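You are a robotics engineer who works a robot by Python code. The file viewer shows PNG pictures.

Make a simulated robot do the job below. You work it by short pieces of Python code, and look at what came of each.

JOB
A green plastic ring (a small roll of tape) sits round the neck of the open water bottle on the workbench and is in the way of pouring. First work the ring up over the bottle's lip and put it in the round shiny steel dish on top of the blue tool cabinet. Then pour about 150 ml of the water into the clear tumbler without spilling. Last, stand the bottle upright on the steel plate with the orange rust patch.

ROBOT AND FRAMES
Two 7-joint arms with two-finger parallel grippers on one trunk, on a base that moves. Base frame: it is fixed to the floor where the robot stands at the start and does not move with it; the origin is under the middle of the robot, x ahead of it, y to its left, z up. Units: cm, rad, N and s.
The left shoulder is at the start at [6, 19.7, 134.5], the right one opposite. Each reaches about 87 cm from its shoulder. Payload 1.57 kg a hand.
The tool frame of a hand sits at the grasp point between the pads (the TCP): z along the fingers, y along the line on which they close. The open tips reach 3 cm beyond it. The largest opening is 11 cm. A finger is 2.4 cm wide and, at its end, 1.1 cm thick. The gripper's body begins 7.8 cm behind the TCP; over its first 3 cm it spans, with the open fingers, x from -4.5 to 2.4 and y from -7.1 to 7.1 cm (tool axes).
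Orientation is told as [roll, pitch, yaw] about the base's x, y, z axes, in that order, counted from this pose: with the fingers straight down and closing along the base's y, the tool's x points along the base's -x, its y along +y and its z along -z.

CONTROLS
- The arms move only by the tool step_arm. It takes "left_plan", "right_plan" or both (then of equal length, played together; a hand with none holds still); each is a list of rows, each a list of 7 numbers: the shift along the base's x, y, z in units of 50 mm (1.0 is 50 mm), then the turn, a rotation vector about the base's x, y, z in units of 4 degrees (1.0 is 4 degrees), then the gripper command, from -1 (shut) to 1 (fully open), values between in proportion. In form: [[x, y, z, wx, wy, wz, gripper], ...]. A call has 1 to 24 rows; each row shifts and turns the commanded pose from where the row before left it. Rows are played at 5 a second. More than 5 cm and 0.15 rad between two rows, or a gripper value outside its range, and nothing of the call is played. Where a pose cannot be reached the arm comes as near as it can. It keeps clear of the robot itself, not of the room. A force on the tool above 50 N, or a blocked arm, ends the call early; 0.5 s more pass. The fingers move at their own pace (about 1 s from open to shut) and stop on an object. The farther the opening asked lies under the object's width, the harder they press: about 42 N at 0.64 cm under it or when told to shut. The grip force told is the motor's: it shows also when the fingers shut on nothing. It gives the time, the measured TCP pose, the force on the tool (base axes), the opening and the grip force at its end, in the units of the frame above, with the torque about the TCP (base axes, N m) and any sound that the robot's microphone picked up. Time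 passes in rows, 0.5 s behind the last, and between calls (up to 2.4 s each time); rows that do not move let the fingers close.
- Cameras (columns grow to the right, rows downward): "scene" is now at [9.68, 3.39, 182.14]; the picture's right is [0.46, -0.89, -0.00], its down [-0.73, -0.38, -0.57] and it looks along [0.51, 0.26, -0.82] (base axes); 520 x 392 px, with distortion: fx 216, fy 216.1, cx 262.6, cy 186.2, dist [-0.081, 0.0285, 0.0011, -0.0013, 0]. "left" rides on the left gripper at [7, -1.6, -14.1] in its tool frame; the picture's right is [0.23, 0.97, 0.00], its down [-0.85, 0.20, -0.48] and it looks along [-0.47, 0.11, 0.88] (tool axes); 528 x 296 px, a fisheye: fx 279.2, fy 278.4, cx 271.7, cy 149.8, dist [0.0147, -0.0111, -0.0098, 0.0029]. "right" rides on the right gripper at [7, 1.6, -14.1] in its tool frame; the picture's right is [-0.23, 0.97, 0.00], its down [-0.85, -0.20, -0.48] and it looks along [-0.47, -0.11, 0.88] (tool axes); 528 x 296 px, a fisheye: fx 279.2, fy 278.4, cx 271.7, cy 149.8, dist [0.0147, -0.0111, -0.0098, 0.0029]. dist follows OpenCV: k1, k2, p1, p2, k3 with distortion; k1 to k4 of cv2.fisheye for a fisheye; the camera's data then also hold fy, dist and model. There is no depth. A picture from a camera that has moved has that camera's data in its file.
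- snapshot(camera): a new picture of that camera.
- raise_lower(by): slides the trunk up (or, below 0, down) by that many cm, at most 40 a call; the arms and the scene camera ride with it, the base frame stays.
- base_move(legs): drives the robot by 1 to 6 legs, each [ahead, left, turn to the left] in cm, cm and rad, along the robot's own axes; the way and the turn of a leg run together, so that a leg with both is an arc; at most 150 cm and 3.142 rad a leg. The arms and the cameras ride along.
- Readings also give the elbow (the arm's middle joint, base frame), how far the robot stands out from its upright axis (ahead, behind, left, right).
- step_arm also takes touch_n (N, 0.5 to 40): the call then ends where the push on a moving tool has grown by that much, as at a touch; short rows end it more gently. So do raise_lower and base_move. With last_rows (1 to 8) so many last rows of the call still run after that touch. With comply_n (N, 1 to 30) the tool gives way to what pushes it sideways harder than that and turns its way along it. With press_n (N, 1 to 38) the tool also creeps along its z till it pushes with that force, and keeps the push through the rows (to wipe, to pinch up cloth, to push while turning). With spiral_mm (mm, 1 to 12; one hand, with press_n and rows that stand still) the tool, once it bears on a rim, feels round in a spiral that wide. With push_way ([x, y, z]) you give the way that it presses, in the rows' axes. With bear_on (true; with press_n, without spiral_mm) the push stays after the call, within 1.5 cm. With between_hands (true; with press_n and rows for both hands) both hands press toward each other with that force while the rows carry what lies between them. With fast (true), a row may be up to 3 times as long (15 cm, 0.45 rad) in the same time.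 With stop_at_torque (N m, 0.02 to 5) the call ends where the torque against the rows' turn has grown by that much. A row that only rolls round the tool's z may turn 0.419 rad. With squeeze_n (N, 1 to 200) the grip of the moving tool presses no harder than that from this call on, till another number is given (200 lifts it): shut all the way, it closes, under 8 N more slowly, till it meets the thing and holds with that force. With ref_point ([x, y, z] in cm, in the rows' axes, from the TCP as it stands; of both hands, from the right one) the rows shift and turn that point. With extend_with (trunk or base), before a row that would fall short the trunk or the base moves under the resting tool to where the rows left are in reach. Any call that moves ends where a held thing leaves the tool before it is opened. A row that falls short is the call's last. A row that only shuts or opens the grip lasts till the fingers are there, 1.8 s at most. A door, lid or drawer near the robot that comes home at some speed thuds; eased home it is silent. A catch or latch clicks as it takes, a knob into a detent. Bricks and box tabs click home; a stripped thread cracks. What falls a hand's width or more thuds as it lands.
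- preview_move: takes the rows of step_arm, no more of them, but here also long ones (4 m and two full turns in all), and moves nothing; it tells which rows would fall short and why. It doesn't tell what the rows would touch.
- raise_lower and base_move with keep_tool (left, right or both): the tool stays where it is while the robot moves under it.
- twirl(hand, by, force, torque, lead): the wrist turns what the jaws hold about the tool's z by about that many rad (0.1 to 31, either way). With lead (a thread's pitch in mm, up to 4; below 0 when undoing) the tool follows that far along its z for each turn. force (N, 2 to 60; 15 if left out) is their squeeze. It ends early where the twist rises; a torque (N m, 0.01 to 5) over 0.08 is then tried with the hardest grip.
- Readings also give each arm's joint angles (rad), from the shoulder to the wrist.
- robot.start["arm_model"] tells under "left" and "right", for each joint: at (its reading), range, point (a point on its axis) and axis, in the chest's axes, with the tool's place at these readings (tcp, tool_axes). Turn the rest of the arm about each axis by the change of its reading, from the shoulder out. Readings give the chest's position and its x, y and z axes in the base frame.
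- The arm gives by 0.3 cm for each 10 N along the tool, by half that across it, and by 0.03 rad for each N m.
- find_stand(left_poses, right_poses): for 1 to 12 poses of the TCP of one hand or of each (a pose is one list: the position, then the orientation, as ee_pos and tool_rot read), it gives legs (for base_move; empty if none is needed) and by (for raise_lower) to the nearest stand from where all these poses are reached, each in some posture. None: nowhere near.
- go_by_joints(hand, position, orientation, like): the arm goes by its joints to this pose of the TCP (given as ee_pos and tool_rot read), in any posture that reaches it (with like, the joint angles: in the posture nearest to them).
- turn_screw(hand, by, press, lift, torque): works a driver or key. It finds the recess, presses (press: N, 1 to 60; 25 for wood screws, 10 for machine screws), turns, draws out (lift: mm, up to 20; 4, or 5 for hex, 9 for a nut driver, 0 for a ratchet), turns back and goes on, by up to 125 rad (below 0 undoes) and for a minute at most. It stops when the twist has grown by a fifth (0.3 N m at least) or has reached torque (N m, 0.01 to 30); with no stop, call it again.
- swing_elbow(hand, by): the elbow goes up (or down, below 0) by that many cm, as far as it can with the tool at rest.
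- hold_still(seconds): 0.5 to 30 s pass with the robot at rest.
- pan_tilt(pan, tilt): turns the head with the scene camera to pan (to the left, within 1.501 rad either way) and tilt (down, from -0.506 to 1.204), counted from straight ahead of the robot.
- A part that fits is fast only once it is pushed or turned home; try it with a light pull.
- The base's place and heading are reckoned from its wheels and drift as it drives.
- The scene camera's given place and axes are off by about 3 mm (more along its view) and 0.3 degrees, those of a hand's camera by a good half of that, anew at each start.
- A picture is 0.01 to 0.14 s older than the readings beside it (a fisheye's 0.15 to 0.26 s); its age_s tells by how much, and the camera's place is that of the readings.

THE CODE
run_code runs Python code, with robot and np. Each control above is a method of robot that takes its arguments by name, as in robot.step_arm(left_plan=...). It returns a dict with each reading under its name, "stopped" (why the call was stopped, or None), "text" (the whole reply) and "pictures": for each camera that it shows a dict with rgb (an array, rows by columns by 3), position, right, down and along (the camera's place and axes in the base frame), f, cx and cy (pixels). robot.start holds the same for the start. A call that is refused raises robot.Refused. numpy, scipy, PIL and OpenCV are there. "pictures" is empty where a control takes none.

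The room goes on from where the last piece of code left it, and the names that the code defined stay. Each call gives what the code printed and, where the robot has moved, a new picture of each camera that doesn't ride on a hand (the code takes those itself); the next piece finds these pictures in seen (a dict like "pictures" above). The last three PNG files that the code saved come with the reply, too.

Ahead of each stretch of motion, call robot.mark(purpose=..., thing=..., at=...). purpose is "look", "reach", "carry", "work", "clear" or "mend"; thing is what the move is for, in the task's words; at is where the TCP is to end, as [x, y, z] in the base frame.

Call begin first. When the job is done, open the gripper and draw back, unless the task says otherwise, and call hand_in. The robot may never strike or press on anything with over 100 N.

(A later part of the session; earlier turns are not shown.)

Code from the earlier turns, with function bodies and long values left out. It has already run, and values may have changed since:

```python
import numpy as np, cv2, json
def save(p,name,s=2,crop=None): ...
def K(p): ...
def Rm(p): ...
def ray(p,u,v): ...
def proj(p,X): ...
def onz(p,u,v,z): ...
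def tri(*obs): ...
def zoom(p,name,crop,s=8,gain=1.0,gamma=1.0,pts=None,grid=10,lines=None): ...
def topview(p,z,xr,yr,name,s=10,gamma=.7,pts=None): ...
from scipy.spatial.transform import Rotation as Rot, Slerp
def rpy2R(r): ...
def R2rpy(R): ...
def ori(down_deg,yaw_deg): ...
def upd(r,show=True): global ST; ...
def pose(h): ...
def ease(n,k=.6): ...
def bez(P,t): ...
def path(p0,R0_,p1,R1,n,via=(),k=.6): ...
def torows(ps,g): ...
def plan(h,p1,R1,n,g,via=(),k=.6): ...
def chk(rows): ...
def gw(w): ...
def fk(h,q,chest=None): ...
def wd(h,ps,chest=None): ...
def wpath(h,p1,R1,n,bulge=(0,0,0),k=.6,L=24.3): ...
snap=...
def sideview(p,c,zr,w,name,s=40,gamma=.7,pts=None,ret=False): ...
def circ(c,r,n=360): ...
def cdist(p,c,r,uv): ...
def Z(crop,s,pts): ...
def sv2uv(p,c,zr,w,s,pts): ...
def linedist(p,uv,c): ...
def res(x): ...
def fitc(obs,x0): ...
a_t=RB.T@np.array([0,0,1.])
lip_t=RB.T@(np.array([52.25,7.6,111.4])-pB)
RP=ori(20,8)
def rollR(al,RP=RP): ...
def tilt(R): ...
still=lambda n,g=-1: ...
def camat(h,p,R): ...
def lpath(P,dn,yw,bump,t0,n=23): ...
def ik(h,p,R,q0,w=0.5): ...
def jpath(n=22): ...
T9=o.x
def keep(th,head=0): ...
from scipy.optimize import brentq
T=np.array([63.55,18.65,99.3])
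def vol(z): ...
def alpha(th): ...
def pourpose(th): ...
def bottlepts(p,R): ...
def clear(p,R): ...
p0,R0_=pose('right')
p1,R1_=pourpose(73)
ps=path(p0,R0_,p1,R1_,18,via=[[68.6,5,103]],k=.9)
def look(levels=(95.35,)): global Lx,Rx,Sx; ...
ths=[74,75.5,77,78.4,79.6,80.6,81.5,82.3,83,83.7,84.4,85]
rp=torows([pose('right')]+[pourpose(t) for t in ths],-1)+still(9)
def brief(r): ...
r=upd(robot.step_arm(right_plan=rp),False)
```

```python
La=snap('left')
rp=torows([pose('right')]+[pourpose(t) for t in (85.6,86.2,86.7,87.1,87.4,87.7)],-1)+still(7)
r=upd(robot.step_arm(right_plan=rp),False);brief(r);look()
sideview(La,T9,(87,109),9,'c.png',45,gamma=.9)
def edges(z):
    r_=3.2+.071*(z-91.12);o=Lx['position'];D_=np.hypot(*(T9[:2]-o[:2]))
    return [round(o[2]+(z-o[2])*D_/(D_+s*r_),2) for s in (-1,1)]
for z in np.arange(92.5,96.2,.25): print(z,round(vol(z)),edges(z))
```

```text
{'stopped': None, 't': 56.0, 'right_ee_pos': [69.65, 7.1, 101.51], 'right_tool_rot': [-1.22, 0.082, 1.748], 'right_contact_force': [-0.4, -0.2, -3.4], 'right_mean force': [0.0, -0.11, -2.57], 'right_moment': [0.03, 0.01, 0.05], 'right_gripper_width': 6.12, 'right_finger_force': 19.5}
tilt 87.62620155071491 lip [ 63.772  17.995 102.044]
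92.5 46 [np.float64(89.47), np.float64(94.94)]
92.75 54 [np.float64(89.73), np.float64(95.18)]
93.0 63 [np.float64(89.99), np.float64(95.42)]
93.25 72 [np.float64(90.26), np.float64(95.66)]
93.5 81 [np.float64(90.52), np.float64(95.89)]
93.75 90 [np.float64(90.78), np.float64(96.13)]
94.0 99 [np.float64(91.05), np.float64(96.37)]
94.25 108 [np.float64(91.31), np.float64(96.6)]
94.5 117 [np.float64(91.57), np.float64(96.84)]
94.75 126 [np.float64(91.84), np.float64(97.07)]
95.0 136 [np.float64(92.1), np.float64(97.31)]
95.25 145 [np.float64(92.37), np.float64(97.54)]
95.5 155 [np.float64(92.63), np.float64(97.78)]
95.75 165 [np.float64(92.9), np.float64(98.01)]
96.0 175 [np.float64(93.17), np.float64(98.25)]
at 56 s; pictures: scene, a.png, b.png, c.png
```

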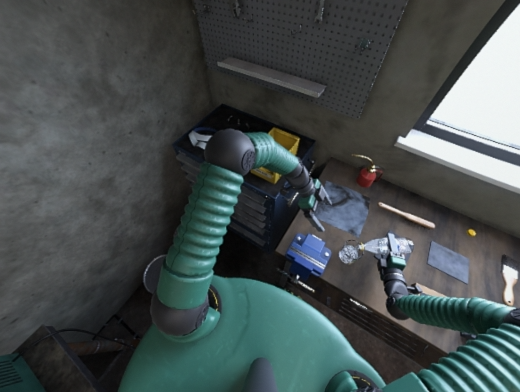

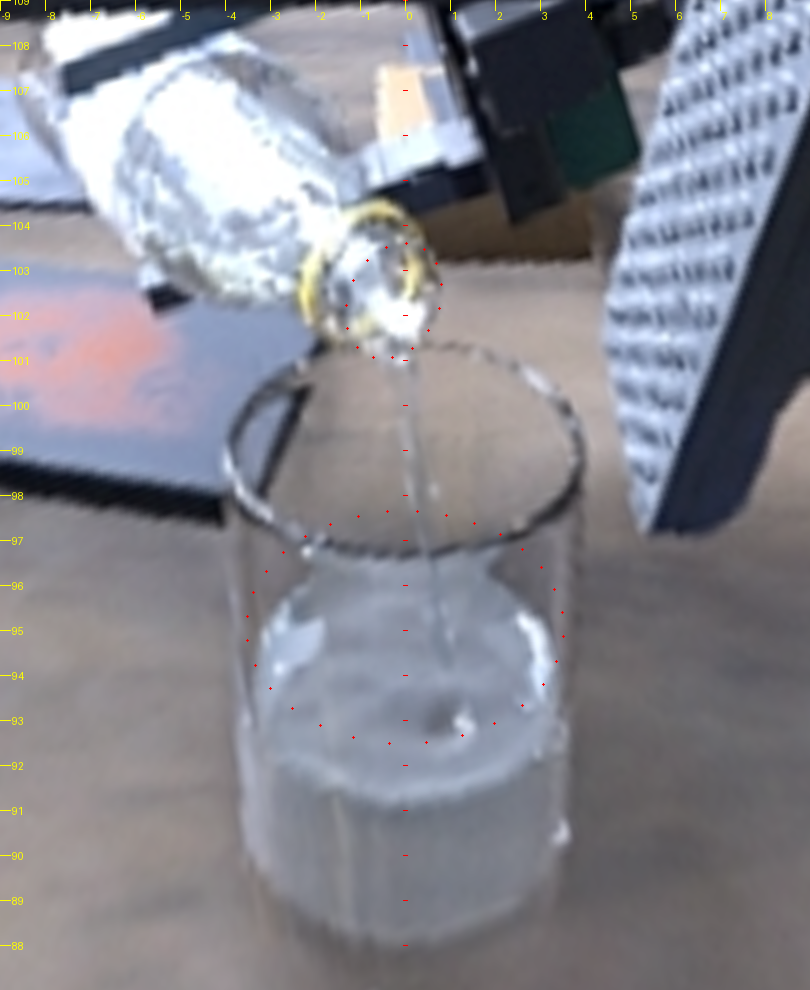

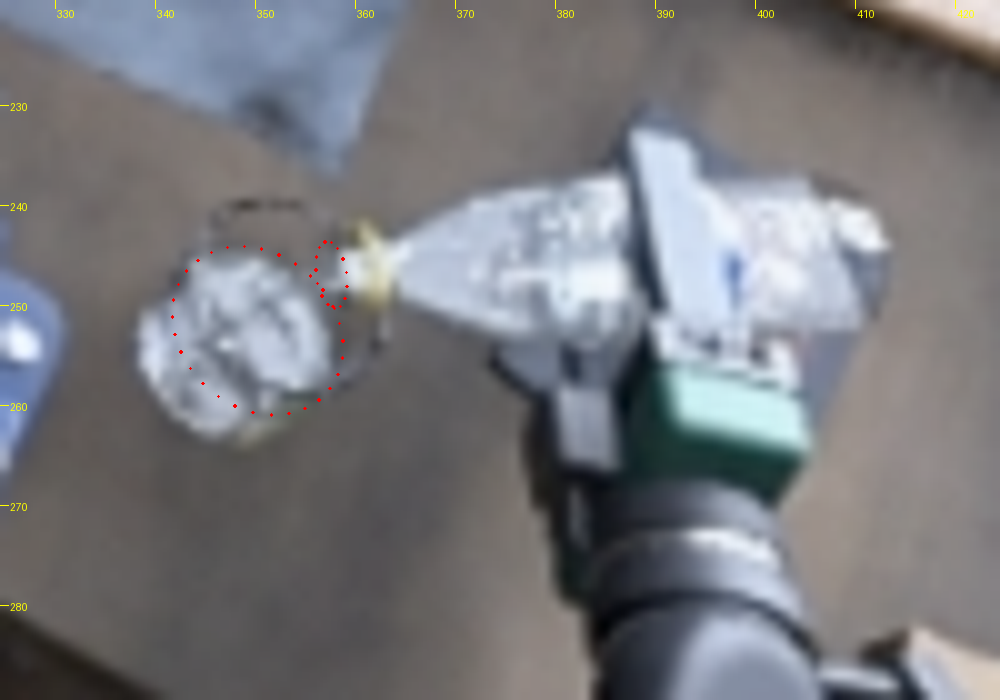

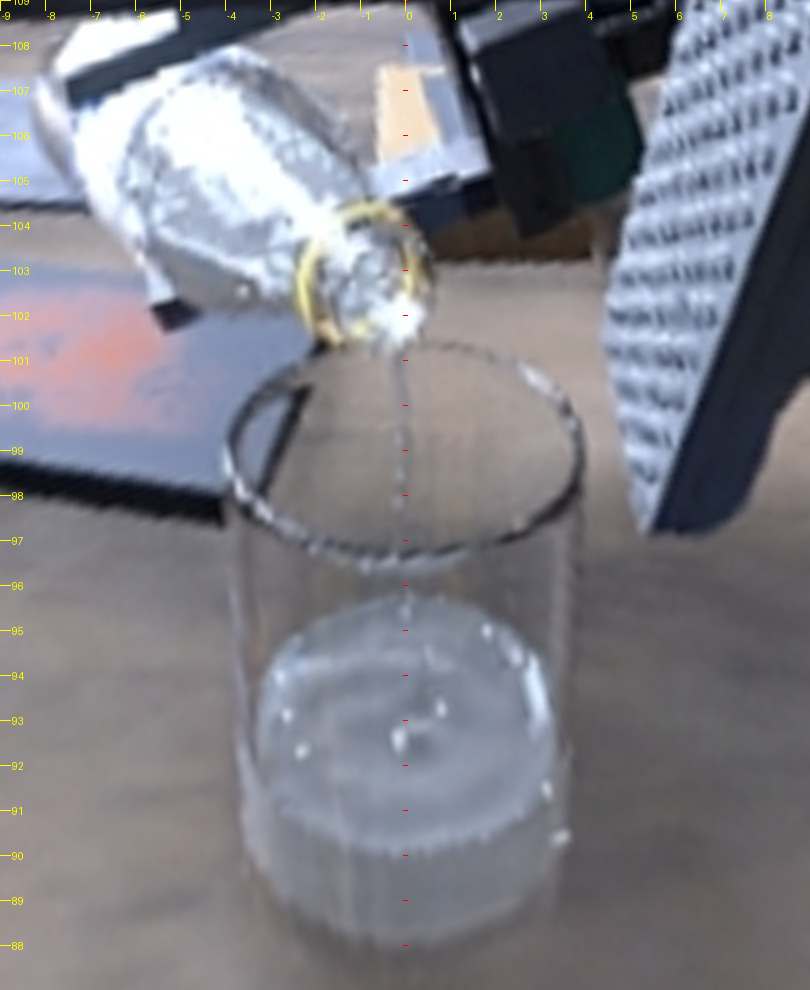

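```python
La=snap('left')
seq=[88.1,88.6,89.1,89.45]+[89.45]*6+[88.3,86.3,84,82,80.5,80]
rp=torows([pose('right')]+[pourpose(t) for t in seq],-1)+still(8)
r=upd(robot.step_arm(right_plan=rp),False);brief(r);look()
sideview(La,T9,(87,109),9,'c.png',45,gamma=.9)
```

```text
{'stopped': None, 't': 64.0, 'right_ee_pos': [69.27, 6.72, 100.38], 'right_tool_rot': [-1.219, -0.064, 1.688], 'right_contact_force': [0.8, 0.1, -2.8], 'right_mean force': [-0.02, -0.05, -2.05], 'right_moment': [0.04, 0.03, -0.04], 'right_gripper_width': 6.12, 'right_finger_force': 19.2}
tilt 79.69560974363951 lip [ 64.082  17.746 102.623]
at 64 s; pictures: scene, a.png, b.png, c.png
```

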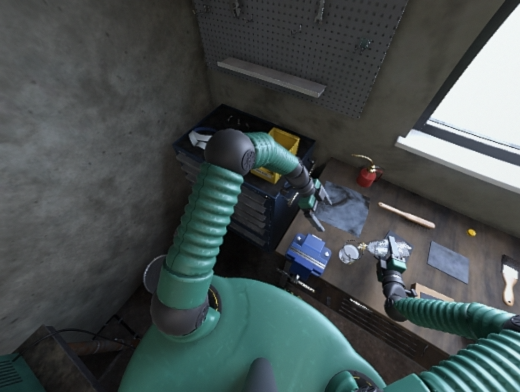

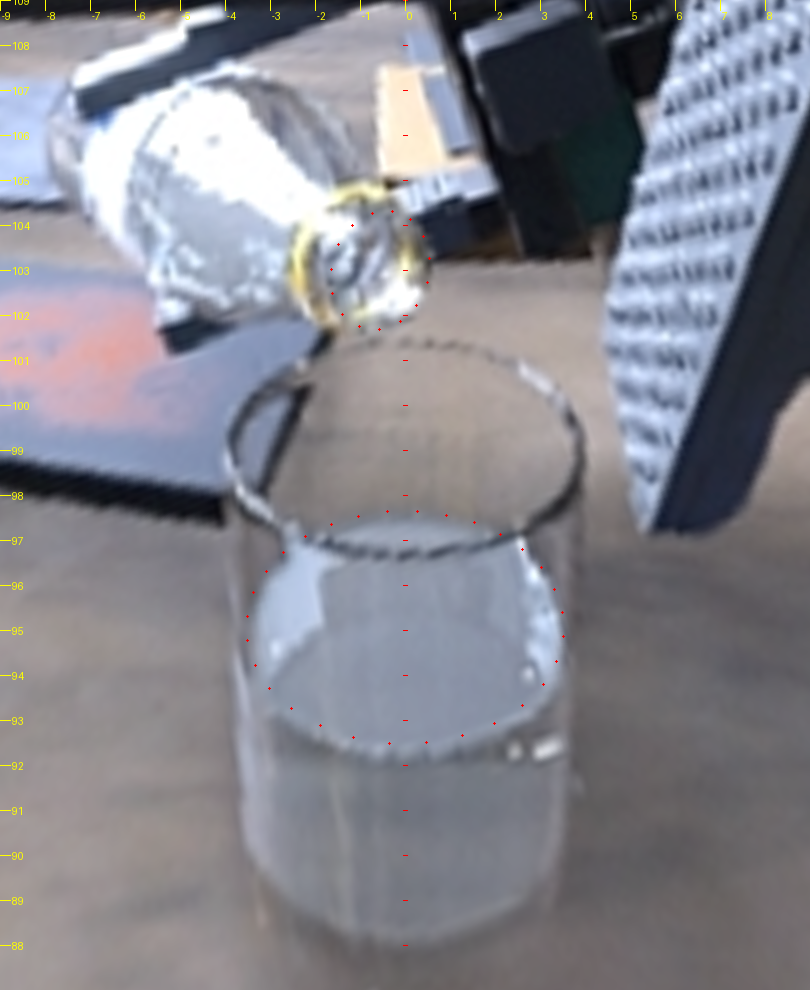

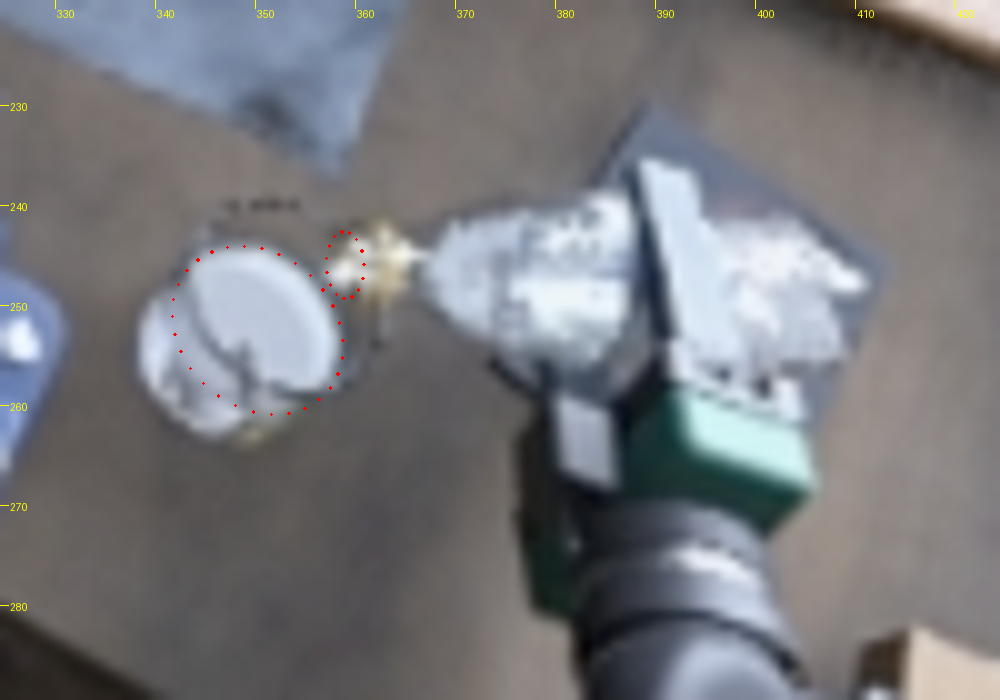

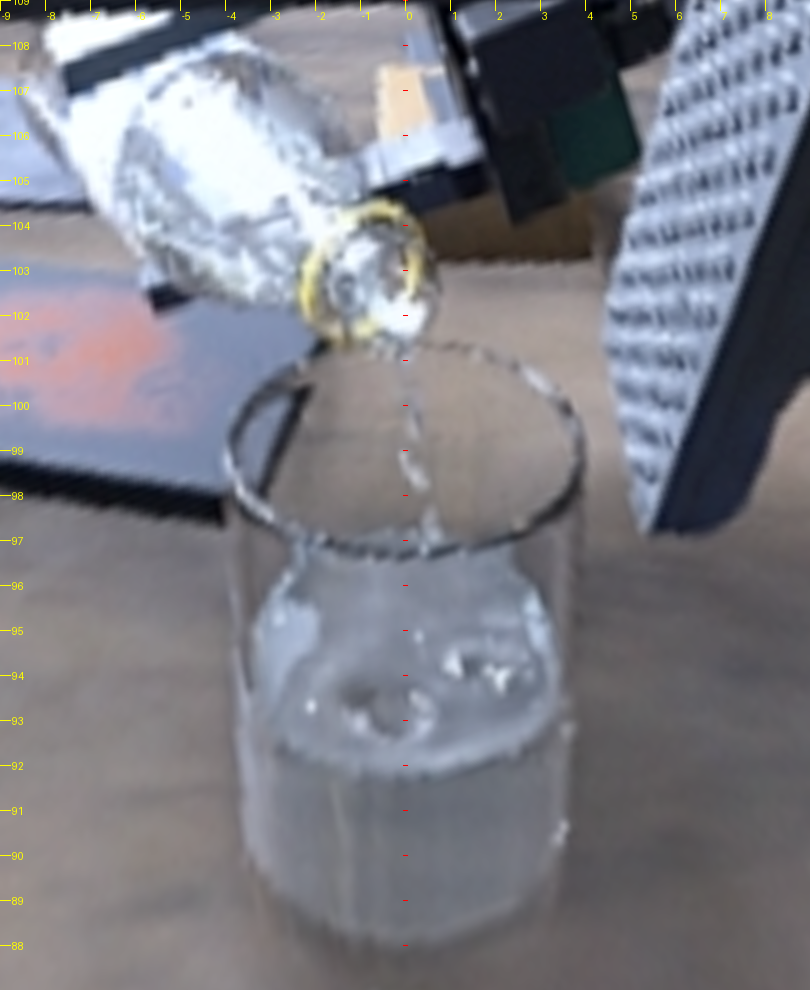

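```python
RU=Rot.align_vectors([[0,0,1.]],[RP@a_t])[0].as_matrix()@RP
p0,R0_=pose('right');pu=np.array([75.2,0.1,101.6])
ps=path(p0,R0_,pu,RU,17,via=[[70,6,103.5],[75,.5,103.8]],k=.9)
cl=np.array([clear(*x) for x in ps]);print(cl.T)
rp=torows(ps,-1);pv=robot.preview_move(right_plan=rp);print(chk(rp),pv['text'])
if 'short' not in pv['text'] and cl[:,0].min()>.7 and cl[:,1].min()>92:
    robot.mark(purpose='carry',thing='bottle onto the steel plate with the orange rust patch',at=[75.2,.1,100.2])
    r=upd(robot.step_arm(right_plan=rp),False);brief(r)
    if r['stopped'] is None:
        r=upd(robot.step_arm(right_plan=plan('right',[75.2,.1,99.9],RU,8,-1,k=0),touch_n=2.5),False);brief(r)
    Sx,Lx,Rx=snap('scene'),snap('left'),snap('right')
    zoom(Lx,'a.png',(170,30,370,210),5,gamma=.9);zoom(Sx,'b.png',(325,215,440,290),9,gamma=.8);save(Rx,'c.png')
```

```text
[[ 1.03  1.33  1.93  2.81  3.93  4.19  4.35  4.97  5.94  7.09  7.99  8.75  9.19  9.35  9.38  9.38  9.37  9.36]
 [95.   95.1  95.3  95.4  95.2  95.   94.8  94.5  94.2  93.9  93.6  93.3  93.1  92.9  92.8  92.7  92.6  92.6 ]]
(17, np.float64(1.05), np.float64(0.128)) every row is in reach
{'stopped': None, 't': 67.8, 'right_ee_pos': [75.17, 0.31, 101.5], 'right_tool_rot': [-0.009, -1.214, 0.148], 'right_contact_force': [0.3, -0.5, -1.7], 'right_moment': [0.01, -0.01, -0.02], 'right_gripper_width': 6.14, 'right_finger_force': 19.3}
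{'stopped': "stopped in row 8 (right hand): the force on the tool changed by as much as was asked; the commanded pose now lies on the row's line, as far along as the tool got", 't': 70.3, 'right_ee_pos': [75.1, -0.02, 100.18], 'right_tool_rot': [-0.005, -1.218, 0.141], 'right_contact_force': [1.0, -0.2, -0.8], 'right_moment': [0.02, -0.02, 0.03], 'right_gripper_width': 6.14, 'right_finger_force': 19.4}
at 70 s; pictures: scene, a.png, b.png, c.png
```

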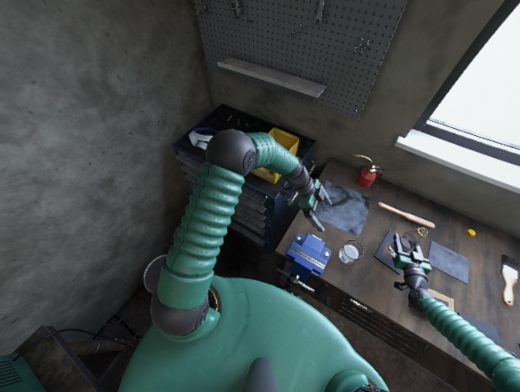

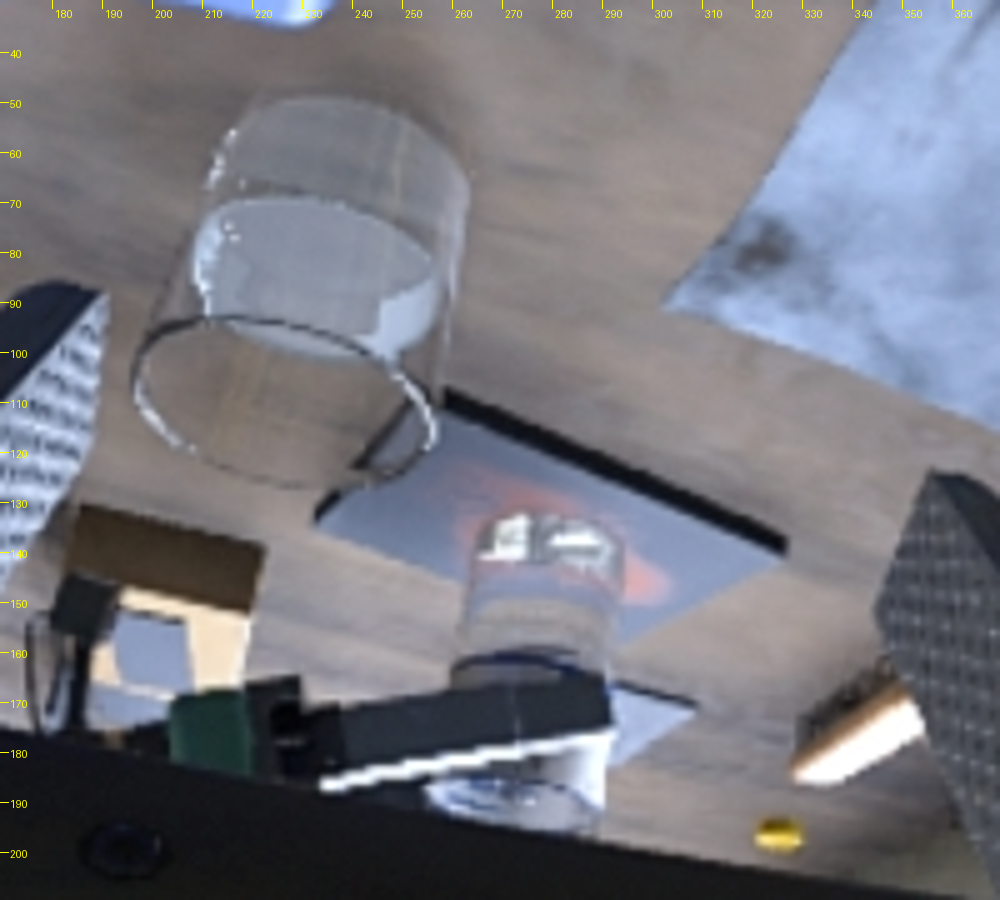

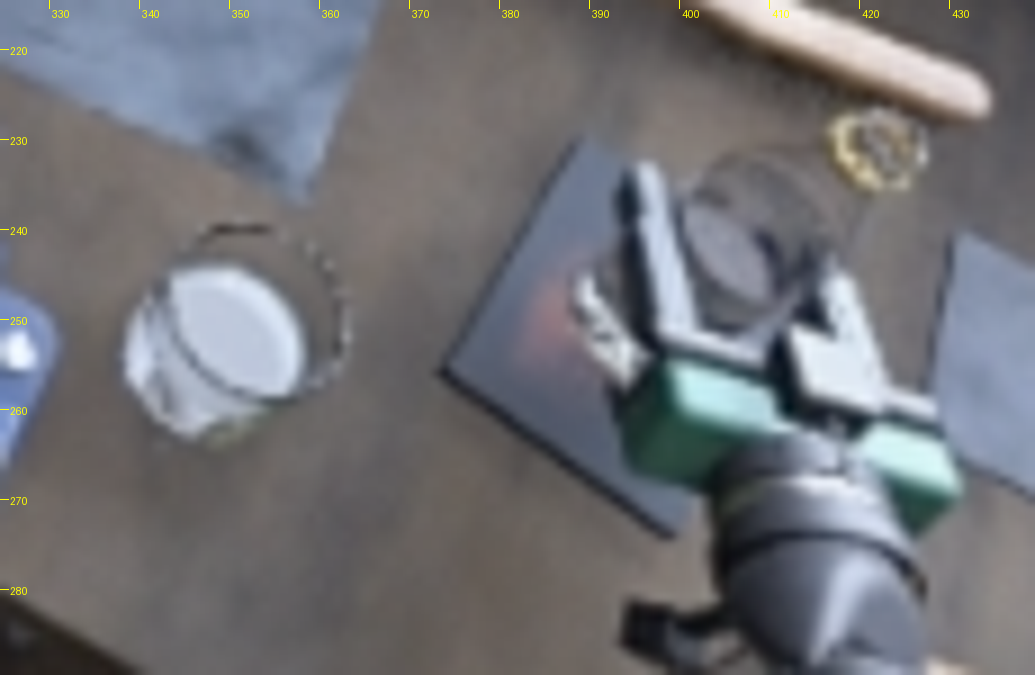

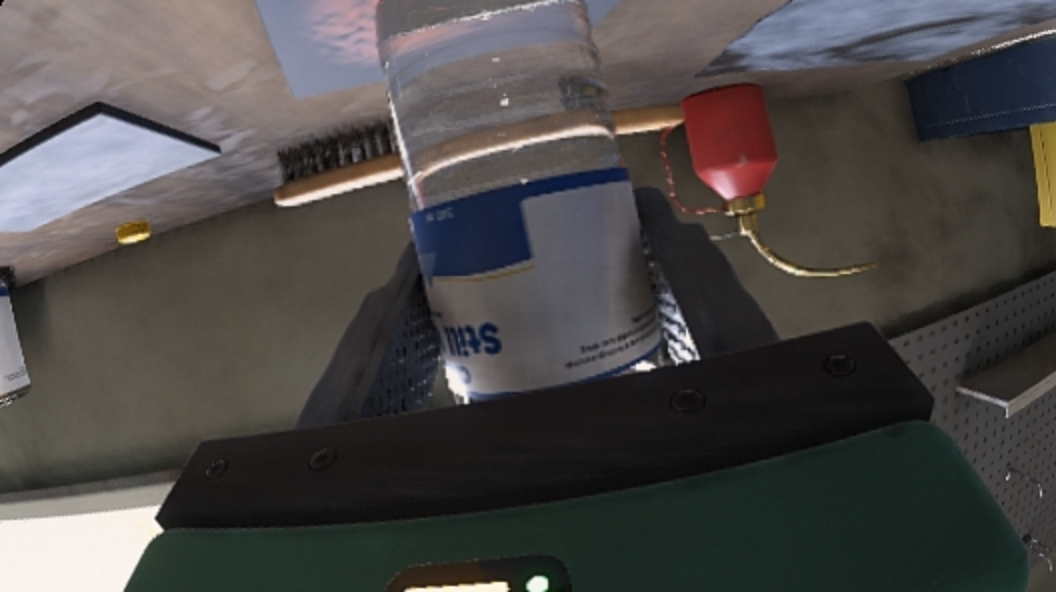

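```python
p0,R0_=pose('right');pe=p0-10*R0_[:,2]+[0,0,2]
rp=[[0]*6+[gw(w)] for w in (7,8.2,9.5)]+plan('right',pe,None,11,np.clip(np.linspace(.9,2,11),-1,1),via=[p0-5*R0_[:,2]])
for P,dn,yw in [([60,52,123],65,-5),([62,50,122],62,0),([62,52,122],60,-10)]:
    lp=plan('left',P,ori(dn,yw),14,1,via=[[65,41,120]],k=.5)
    print(proj(camat('left',np.array(P,float),ori(dn,yw)),[[82.8,88.9,99]])*2,chk(lp),robot.preview_move(left_plan=lp,right_plan=rp)['text'])
```

```text
[[893.633 293.104]] (14, np.float64(1.96), np.float64(0.126)) every row is in reach
[[894.099 293.368]] (14, np.float64(1.72), np.float64(0.133)) every row is in reach
[[945.775 249.639]] (14, np.float64(1.85), np.float64(0.118)) every row is in reach
at 70 s; pictures: scene
```

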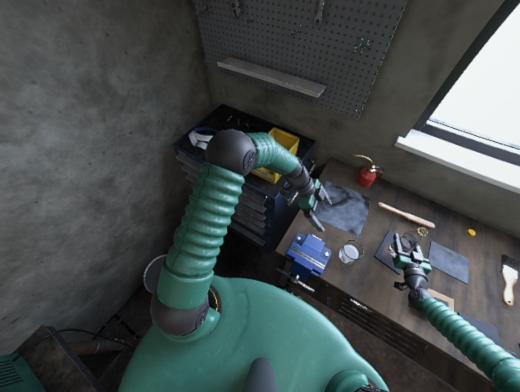

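```python
lp=plan('left',[60,52,123],ori(65,-5),14,1,via=[[65,41,120]],k=.5)
robot.mark(purpose='clear',thing='bottle on the steel plate',at=pe.tolist())
r=upd(robot.step_arm(left_plan=lp,right_plan=rp))
Sx,Lx,Rx=snap('scene'),snap('left'),snap('right')
zoom(Lx,'a.png',(0,0,528,296),2.5,gamma=.7,grid=50);zoom(Sx,'b.png',(160,90,500,330),4,gamma=.7,grid=50);save(Rx,'c.png')
```

```text
t: 73.6
left_ee_pos: [60.1, 52.1, 123.06]
left_tool_rot: [0.001, -0.44, -0.084]
left_contact_force: [0.0, -0.1, 0.4]
left_moment: [0.0, 0.0, 0.01]
left_gripper_width: 11.01
left_finger_force: 0.1
left_joint angles: [-0.456, 0.099, -0.429, 2.286, 0.185, 0.328, -0.204]
left_elbow: [25.54, 52.92, 164.98]
right_ee_pos: [65.88, -1.16, 105.74]
right_tool_rot: [-0.009, -1.221, 0.146]
right_contact_force: [0.9, 0.1, 0.0]
right_moment: [0.0, 0.0, 0.01]
right_gripper_width: 11.02
right_finger_force: 0.1
right_joint angles: [1.436, 1.4, 0.735, 2.103, -0.88, -0.658, -0.689]
right_elbow: [25.41, -15.17, 137.31]
left joints allow a turn about the tool's z of: [2.967, -3.84]
right joints allow a turn about the tool's z of: [4.538, -4.189]
trunk travel left (down, up): [-84.0, 15.0]
robot x, y, heading: [13.0, 34.54, -0.002]
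stands out: [57.1, 29.0, 28.5, 57.6]
chest position: [13.3, 34.6, 134.37]
chest axes: [[1.0, -0.004, -0.0017], [0.004, 1.0, 0.0014], [0.0017, -0.0014, 1.0]]
head pan, tilt: [0.48, 0.962]
at 74 s; pictures: scene, a.png, b.png, c.png
```

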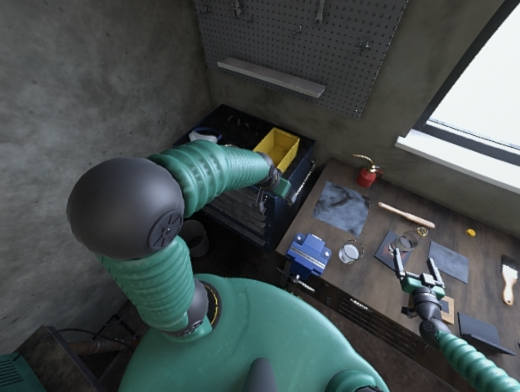

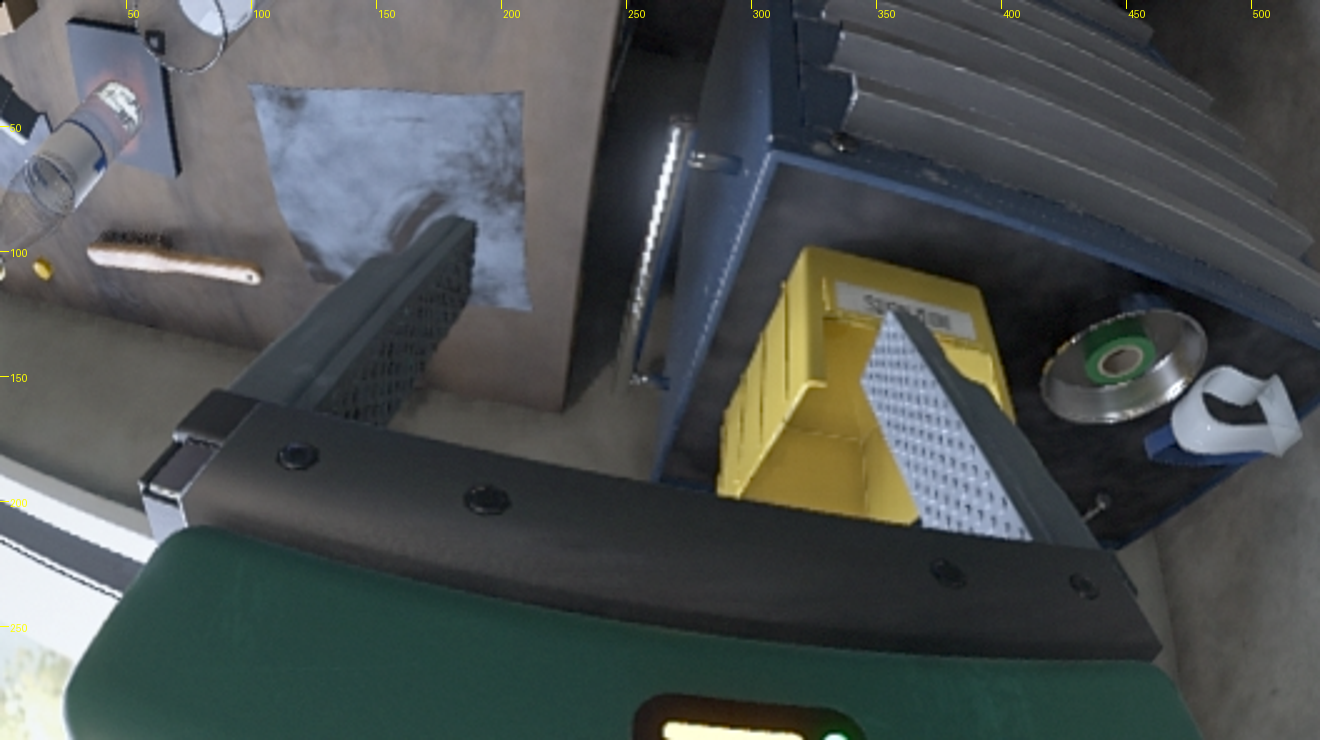

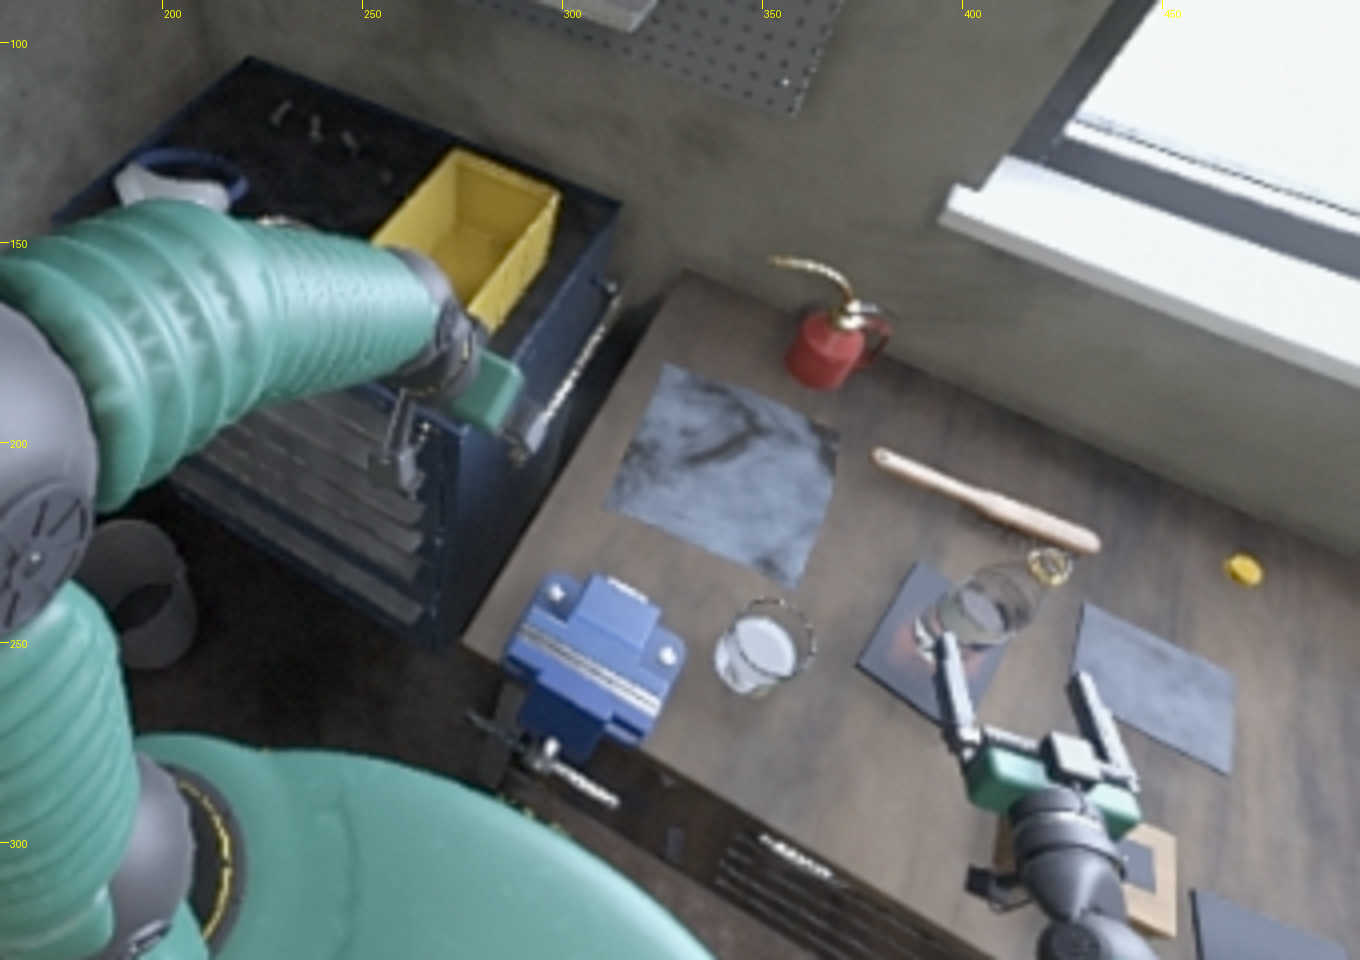

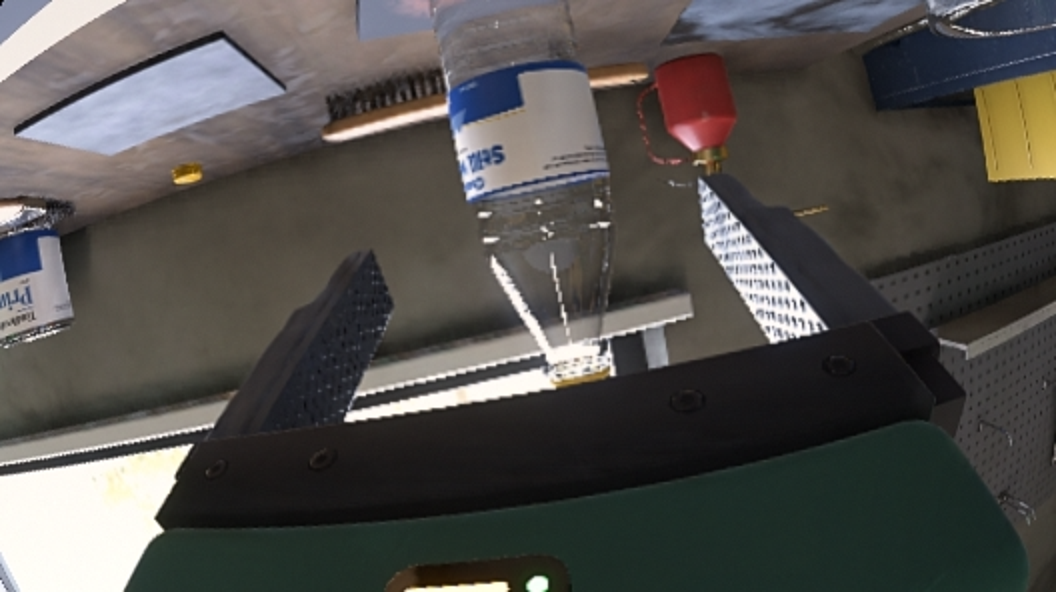

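Request:
hand_in()

```text
Handed in.
```

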